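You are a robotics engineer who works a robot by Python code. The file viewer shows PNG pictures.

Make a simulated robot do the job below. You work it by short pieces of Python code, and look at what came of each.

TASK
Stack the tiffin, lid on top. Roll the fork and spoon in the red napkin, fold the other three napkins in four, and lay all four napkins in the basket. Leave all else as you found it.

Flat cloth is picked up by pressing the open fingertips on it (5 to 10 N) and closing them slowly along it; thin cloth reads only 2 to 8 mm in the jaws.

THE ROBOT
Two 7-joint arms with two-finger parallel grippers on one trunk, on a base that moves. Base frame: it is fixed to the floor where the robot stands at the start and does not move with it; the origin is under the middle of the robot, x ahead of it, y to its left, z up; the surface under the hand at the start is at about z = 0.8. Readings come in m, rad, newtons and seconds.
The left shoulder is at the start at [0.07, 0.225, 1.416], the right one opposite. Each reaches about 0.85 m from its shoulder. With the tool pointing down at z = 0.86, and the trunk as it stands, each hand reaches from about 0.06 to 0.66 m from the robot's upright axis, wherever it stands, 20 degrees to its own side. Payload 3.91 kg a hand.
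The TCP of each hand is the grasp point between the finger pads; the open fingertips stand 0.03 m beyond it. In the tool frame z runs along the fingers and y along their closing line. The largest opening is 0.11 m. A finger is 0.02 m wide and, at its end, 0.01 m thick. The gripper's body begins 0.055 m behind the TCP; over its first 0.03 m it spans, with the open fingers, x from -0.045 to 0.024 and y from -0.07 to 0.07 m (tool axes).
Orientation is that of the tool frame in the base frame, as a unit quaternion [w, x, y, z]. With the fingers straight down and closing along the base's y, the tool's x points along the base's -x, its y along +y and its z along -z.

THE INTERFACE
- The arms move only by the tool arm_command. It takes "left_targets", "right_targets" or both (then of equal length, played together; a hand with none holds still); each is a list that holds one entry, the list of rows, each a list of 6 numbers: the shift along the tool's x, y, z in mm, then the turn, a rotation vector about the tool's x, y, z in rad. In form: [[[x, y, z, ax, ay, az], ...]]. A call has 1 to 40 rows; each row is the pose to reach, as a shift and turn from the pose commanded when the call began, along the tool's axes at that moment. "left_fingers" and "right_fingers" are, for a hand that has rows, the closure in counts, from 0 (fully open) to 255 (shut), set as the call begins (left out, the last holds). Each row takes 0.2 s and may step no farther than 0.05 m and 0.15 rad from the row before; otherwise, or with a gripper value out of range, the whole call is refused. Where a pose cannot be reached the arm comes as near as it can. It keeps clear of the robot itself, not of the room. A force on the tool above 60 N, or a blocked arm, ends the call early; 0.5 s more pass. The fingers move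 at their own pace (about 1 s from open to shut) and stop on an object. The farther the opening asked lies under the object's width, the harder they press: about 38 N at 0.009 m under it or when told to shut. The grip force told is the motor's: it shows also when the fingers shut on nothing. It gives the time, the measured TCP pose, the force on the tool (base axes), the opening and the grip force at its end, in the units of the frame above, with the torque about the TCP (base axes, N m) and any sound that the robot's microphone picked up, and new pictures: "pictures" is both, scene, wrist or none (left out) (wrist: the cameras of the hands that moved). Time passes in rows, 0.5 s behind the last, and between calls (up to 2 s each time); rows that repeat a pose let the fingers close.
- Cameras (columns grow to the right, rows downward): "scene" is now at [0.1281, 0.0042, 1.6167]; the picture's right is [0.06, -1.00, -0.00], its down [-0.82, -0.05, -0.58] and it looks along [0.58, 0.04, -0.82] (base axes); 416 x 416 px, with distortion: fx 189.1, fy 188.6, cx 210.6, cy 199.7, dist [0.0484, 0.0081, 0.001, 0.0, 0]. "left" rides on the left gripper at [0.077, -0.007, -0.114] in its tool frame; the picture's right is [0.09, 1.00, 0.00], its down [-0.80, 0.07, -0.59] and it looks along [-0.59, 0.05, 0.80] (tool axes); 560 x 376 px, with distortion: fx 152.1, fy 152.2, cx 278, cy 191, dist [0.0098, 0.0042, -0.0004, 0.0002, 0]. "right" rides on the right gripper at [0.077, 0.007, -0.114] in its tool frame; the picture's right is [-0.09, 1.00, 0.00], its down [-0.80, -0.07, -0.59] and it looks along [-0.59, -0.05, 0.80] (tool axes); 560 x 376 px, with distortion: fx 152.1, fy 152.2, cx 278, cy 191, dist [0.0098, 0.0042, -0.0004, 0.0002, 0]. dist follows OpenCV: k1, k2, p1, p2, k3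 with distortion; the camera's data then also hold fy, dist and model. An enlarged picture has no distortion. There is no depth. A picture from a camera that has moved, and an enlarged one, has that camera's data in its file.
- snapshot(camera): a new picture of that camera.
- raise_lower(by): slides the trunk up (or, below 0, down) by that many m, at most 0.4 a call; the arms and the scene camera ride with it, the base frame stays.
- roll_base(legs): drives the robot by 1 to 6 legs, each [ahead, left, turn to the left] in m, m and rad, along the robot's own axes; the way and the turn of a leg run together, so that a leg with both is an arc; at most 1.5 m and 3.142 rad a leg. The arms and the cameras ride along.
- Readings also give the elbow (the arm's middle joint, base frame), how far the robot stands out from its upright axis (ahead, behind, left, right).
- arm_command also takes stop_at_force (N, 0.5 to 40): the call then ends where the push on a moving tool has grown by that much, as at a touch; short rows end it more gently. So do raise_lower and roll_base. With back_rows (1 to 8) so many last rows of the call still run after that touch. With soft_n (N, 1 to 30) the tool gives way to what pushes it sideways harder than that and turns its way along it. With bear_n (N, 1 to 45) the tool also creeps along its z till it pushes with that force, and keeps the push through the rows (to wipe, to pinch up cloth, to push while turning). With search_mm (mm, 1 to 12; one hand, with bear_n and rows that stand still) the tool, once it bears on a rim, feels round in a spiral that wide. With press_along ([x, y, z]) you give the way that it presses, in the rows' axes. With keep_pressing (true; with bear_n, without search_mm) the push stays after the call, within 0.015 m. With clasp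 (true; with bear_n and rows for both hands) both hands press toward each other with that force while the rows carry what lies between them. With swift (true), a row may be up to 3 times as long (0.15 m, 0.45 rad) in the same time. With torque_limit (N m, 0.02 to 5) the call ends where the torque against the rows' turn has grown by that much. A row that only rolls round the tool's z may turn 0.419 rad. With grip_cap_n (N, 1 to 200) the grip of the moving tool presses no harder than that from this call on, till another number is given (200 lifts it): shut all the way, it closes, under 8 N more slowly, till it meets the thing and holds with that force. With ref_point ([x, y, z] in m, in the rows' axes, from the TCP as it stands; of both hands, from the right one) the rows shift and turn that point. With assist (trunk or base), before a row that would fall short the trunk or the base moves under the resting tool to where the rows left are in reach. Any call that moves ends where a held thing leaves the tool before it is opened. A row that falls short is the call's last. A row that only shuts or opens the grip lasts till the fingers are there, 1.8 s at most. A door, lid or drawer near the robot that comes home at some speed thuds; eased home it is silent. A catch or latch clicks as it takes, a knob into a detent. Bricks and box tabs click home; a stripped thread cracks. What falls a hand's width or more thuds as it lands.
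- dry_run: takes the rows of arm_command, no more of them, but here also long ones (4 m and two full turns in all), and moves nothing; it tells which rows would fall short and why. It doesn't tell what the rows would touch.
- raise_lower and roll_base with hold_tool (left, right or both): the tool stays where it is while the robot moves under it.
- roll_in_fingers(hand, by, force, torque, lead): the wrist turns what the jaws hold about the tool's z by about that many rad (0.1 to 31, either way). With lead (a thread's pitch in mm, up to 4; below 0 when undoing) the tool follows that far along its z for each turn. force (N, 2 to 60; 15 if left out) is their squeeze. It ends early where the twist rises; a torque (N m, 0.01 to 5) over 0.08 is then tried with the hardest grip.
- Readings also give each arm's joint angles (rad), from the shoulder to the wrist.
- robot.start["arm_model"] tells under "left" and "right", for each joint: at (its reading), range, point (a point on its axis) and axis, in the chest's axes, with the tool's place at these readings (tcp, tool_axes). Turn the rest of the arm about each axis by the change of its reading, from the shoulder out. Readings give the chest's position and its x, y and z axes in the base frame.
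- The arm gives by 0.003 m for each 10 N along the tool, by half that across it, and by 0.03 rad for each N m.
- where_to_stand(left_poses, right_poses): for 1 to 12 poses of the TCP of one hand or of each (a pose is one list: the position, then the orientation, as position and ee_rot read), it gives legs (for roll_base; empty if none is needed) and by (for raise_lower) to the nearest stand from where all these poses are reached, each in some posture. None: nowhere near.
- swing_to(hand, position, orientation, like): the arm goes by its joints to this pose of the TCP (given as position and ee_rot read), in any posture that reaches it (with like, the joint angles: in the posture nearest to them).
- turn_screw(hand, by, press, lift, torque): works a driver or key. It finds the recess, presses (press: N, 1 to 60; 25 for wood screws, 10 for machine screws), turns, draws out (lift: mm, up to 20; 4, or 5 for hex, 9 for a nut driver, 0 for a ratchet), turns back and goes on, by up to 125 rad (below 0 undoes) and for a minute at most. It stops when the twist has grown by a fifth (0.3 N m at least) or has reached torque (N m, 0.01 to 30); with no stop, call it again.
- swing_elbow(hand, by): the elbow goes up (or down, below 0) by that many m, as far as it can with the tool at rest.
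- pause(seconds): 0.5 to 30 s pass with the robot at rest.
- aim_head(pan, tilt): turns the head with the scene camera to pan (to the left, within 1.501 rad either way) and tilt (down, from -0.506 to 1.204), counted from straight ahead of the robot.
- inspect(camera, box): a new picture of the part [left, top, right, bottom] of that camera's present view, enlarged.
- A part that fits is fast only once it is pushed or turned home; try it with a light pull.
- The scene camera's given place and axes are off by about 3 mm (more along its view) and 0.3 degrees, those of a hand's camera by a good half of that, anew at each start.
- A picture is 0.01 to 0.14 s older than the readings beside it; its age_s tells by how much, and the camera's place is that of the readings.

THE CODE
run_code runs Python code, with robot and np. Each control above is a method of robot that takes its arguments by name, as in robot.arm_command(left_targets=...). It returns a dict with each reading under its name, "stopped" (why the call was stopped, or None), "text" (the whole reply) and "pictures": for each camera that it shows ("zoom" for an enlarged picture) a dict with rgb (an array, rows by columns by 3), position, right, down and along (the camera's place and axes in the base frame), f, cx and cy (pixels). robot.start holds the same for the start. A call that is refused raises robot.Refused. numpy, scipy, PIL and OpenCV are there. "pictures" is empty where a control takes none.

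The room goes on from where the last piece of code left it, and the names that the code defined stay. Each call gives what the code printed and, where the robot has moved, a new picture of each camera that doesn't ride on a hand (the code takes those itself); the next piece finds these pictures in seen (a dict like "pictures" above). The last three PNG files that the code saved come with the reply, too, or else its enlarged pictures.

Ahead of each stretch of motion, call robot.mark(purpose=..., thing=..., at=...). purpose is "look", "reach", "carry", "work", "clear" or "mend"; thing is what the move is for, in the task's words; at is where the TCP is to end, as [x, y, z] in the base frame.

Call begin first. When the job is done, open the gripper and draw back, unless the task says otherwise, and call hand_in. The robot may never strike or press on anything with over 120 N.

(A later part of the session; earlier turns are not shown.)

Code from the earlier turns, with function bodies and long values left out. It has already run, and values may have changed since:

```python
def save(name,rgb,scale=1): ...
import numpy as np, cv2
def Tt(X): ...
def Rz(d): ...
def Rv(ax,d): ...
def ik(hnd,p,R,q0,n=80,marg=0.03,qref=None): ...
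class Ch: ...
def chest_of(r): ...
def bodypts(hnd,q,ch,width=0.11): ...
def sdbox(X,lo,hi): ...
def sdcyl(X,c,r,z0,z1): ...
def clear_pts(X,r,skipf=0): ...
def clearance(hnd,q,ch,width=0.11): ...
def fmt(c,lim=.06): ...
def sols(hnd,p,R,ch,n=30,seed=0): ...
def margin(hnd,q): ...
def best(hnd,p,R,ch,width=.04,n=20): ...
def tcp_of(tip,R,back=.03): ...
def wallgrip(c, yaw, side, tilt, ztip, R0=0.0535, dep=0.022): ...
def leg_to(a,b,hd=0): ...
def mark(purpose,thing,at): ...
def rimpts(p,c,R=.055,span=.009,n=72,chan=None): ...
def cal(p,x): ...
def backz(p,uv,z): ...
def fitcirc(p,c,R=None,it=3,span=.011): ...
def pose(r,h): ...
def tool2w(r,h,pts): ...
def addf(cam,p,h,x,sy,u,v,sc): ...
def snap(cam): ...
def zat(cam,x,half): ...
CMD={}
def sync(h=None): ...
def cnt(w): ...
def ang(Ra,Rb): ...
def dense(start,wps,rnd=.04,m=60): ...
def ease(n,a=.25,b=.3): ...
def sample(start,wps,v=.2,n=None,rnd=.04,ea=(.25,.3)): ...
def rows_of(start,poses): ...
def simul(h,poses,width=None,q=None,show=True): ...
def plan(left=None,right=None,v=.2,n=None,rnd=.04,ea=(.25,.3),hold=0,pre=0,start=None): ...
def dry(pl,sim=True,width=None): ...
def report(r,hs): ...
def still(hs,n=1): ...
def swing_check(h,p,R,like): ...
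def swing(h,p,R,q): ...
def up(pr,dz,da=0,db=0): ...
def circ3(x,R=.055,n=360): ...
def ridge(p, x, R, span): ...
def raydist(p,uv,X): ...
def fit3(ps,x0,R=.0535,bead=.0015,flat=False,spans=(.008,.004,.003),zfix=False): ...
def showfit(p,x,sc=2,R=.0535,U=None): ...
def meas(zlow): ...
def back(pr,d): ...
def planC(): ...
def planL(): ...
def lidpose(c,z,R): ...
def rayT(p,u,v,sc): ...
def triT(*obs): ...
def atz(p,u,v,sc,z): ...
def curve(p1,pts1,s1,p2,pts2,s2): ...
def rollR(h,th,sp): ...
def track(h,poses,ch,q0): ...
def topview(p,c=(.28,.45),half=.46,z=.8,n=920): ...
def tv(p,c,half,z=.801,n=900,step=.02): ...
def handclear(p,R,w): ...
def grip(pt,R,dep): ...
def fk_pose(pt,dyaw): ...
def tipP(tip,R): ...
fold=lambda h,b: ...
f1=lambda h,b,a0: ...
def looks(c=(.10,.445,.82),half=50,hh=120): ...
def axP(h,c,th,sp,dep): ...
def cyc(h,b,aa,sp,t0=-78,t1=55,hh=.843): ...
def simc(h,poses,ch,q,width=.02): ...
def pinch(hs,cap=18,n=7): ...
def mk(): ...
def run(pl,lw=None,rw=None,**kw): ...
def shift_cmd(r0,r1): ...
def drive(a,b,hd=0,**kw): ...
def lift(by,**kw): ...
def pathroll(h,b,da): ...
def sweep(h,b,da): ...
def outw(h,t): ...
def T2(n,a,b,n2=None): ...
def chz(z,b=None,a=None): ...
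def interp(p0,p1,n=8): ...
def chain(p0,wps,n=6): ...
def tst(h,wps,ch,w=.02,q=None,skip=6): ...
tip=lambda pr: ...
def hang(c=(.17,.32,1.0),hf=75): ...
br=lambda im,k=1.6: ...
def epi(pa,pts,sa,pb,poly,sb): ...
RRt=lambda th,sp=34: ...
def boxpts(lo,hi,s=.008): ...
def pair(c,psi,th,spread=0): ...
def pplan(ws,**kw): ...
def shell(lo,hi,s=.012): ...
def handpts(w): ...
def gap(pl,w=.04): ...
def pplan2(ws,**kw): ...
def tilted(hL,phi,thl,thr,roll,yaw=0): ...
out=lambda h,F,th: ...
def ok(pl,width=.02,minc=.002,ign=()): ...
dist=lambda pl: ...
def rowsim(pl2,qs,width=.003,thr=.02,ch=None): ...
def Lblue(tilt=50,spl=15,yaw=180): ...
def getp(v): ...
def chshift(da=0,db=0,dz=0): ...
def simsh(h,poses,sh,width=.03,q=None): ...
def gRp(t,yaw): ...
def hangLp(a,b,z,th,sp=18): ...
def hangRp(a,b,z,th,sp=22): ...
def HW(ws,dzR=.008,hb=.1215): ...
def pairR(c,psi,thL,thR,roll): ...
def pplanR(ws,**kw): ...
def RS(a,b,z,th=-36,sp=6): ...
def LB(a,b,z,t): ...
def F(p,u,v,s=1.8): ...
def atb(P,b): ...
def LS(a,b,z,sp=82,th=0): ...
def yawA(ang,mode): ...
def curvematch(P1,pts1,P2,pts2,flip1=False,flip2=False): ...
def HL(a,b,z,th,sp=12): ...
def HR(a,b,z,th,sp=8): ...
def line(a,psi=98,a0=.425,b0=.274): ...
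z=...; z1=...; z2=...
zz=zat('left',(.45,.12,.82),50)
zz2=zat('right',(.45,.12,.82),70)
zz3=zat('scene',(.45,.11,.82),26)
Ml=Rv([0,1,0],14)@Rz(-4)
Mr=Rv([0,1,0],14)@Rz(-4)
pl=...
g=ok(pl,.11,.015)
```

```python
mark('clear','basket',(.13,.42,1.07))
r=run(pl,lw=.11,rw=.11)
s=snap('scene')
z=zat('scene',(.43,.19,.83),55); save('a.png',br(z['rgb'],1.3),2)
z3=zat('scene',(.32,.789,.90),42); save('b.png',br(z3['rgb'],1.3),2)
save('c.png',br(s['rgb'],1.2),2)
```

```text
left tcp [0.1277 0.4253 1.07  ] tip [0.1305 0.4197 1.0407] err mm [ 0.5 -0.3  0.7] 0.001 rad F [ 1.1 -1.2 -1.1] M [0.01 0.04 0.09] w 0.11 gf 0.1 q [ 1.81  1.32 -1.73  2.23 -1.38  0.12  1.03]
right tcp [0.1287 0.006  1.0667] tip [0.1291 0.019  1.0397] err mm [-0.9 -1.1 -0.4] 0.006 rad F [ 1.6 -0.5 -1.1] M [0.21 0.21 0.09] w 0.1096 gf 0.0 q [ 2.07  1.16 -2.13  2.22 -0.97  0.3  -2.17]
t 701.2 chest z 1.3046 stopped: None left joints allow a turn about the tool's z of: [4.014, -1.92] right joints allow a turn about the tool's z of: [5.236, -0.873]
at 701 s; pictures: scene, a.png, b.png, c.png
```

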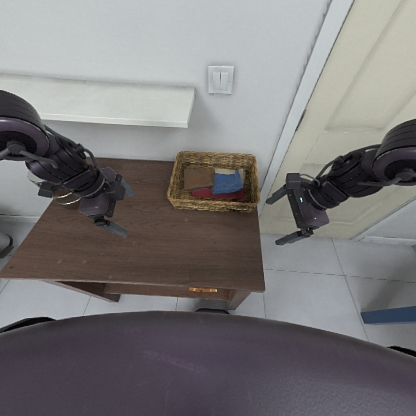

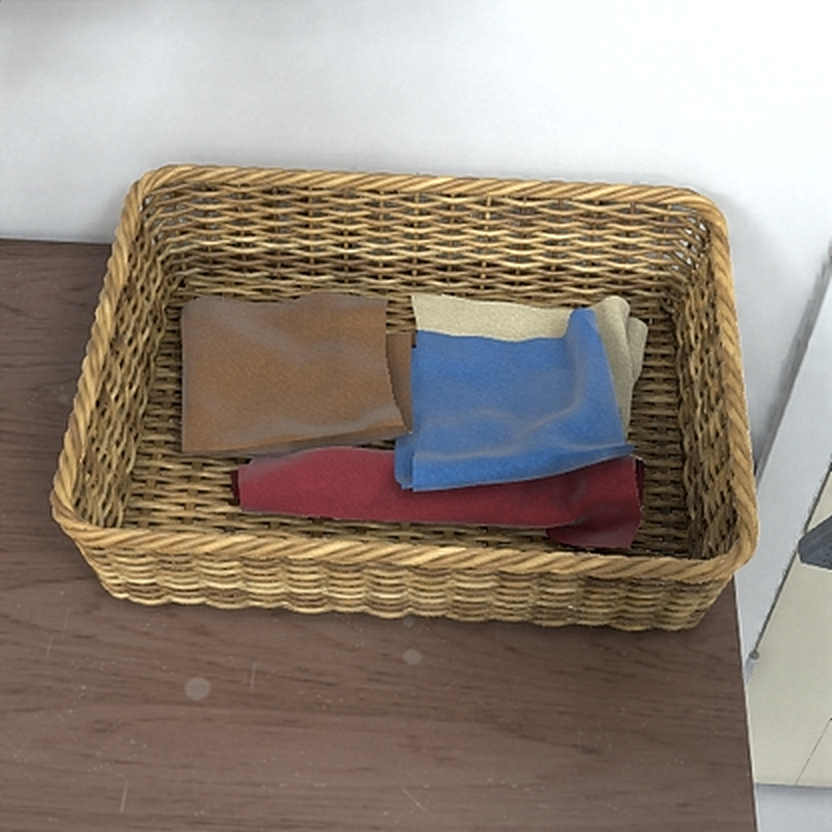

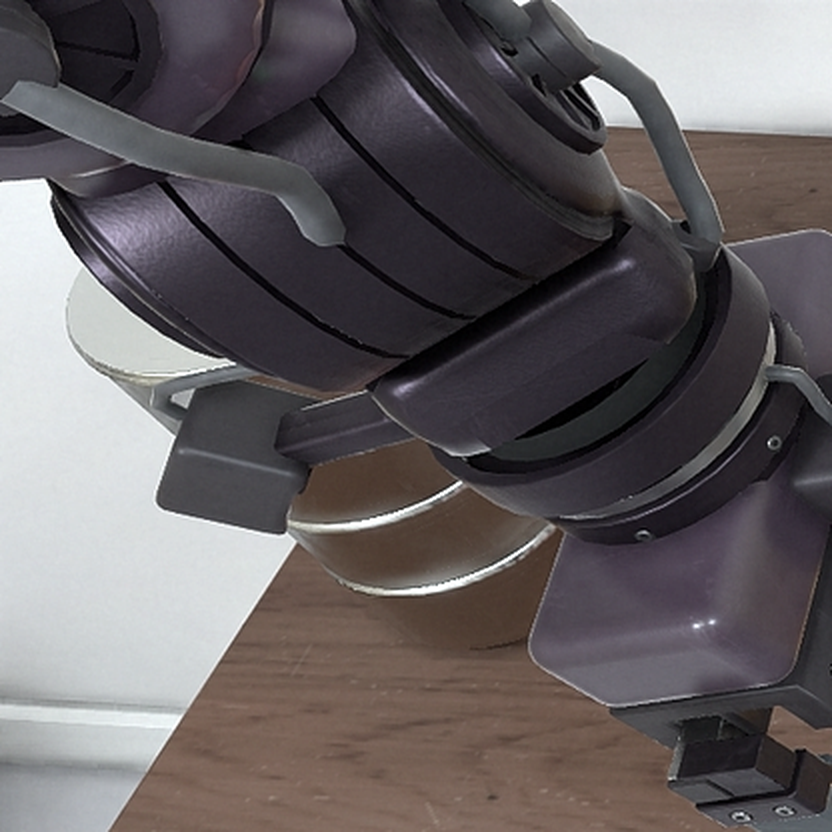

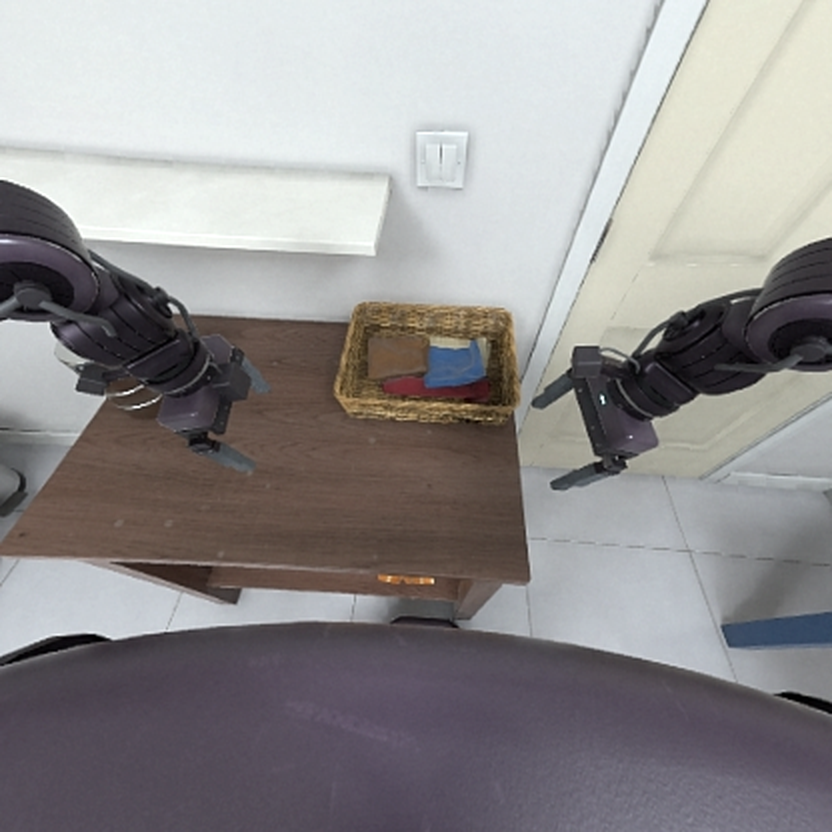

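```python
a=snap('left'); b=snap('right')
save('a.png',br(a['rgb'],1.3),2); save('b.png',br(b['rgb'],1.2),2)
save('c.png',tv(snap('scene'),(.43,.19),.22,z=.894))
```

```text
at 701 s; pictures: a.png, b.png, c.png
```

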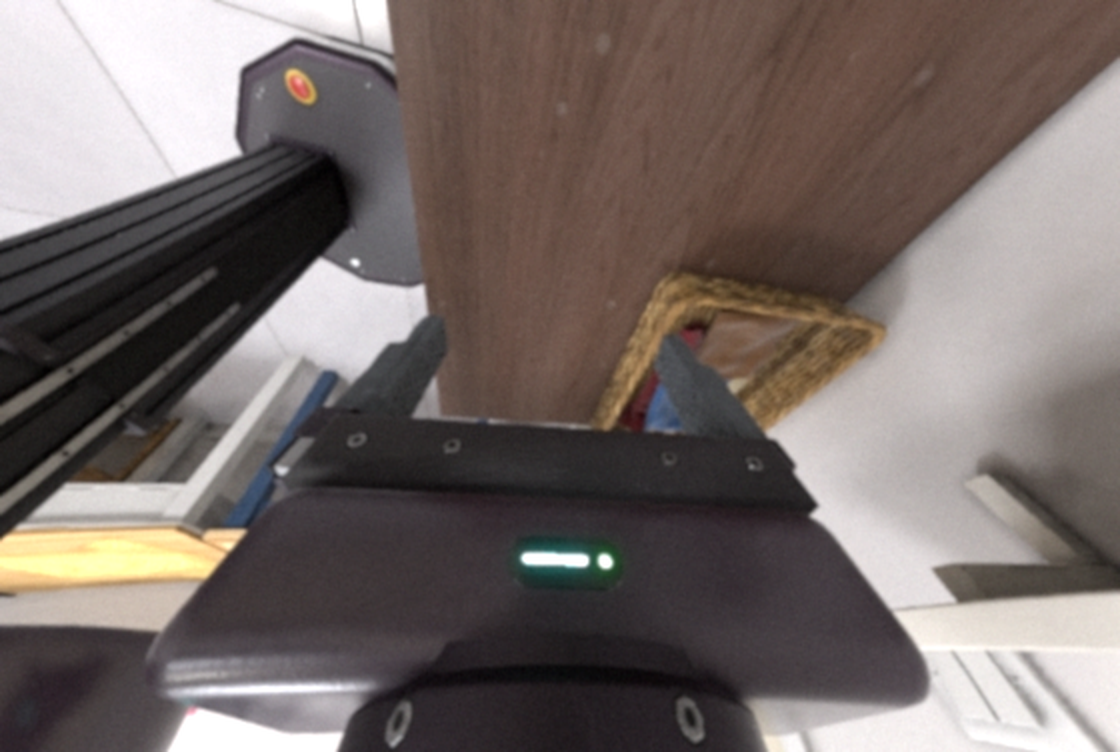

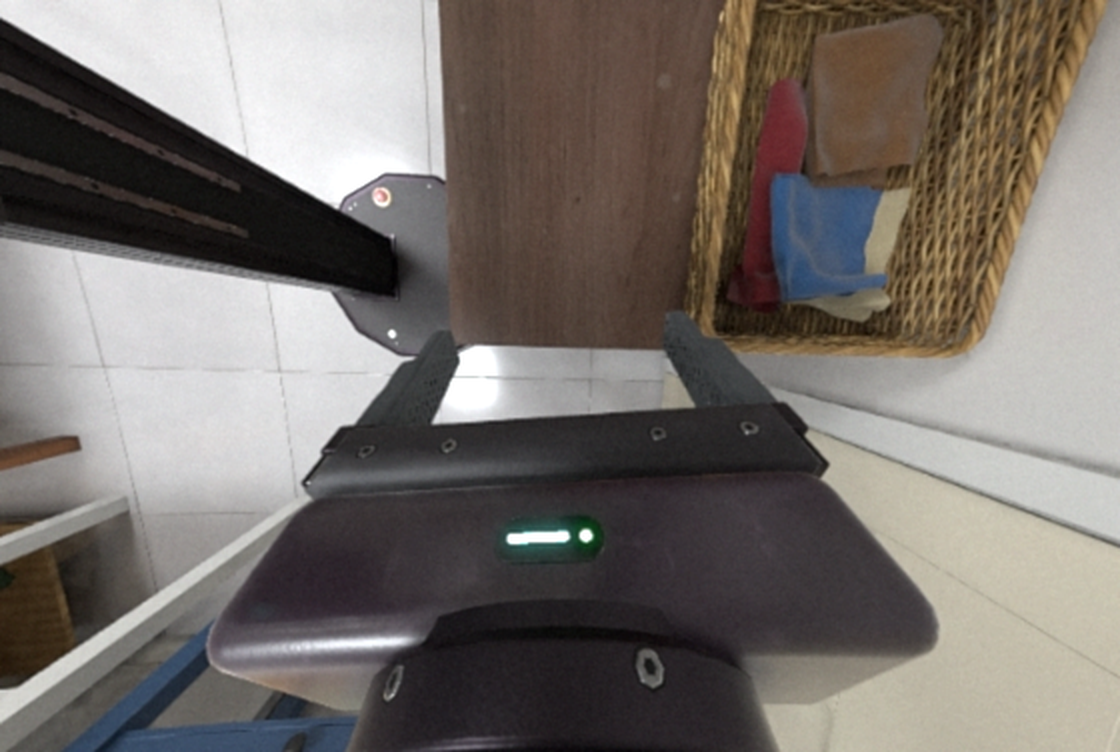

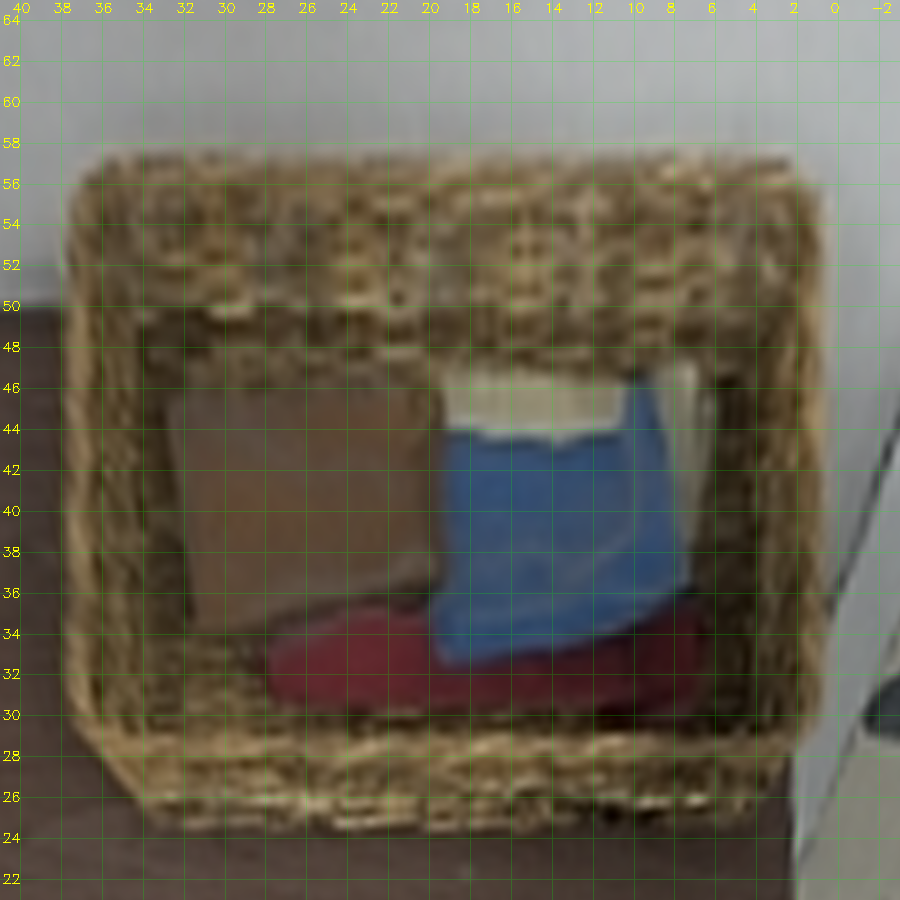

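```python
zz2=zat('right',(.45,.12,.82),50); save('b.png',br(zz2['rgb'],1.4),2)
zz3=zat('scene',(.45,.12,.82),26); save('c.png',br(zz3['rgb'],1.4),2)
```

```text
at 701 s; pictures: b.png, c.png
```

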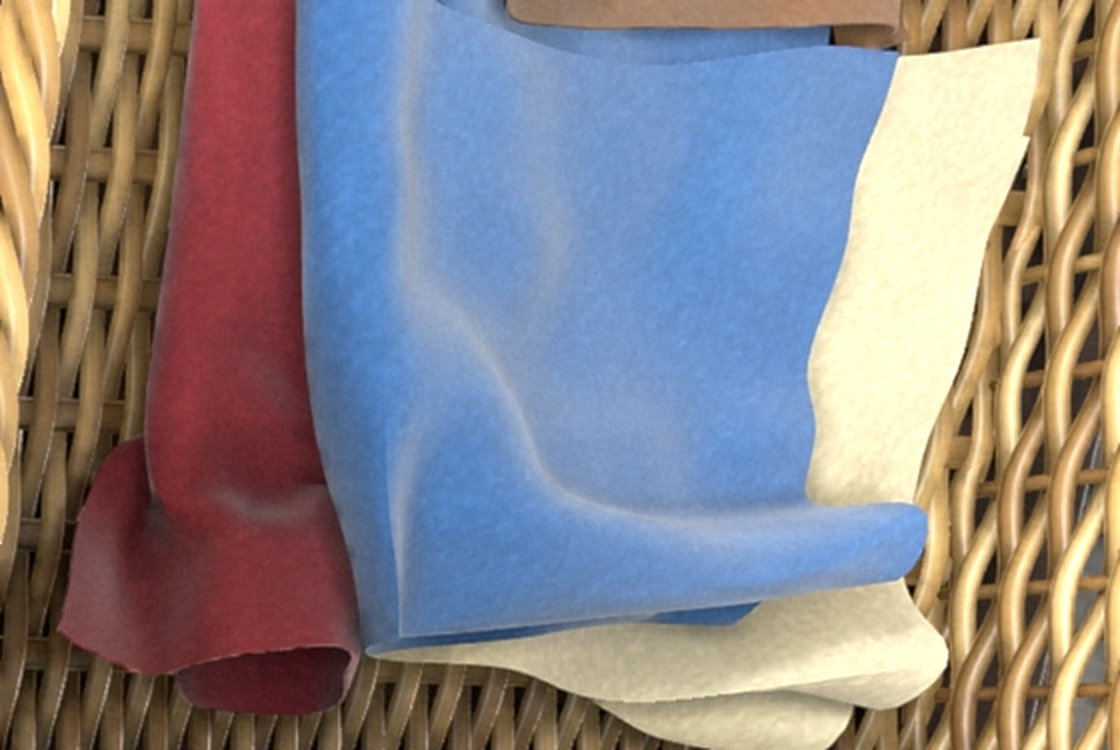

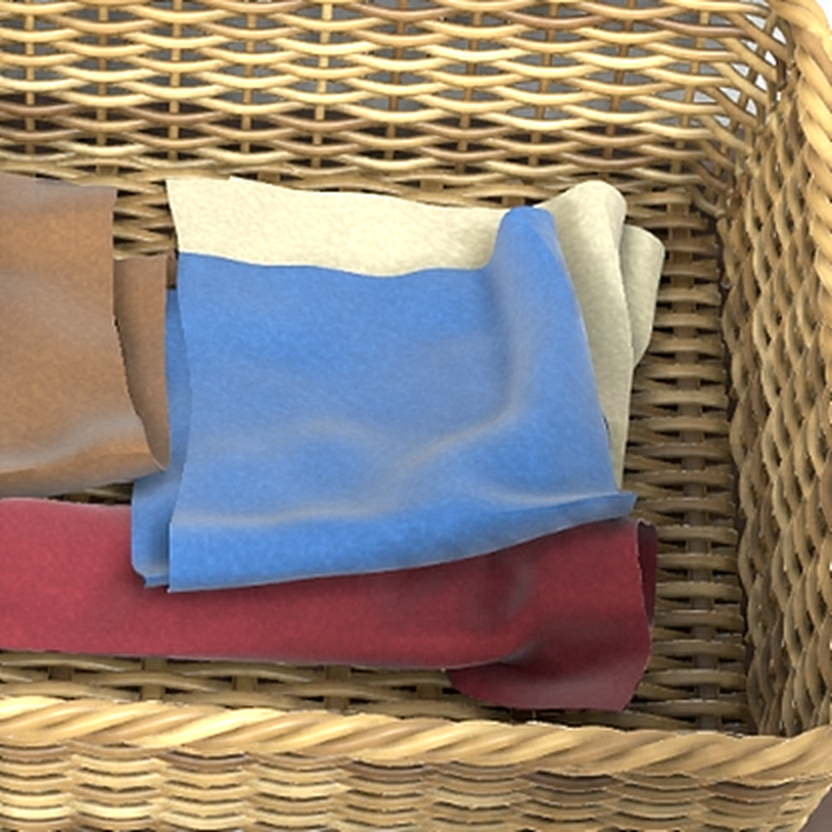

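Request:
hand_in()

```text
Handed in.
```

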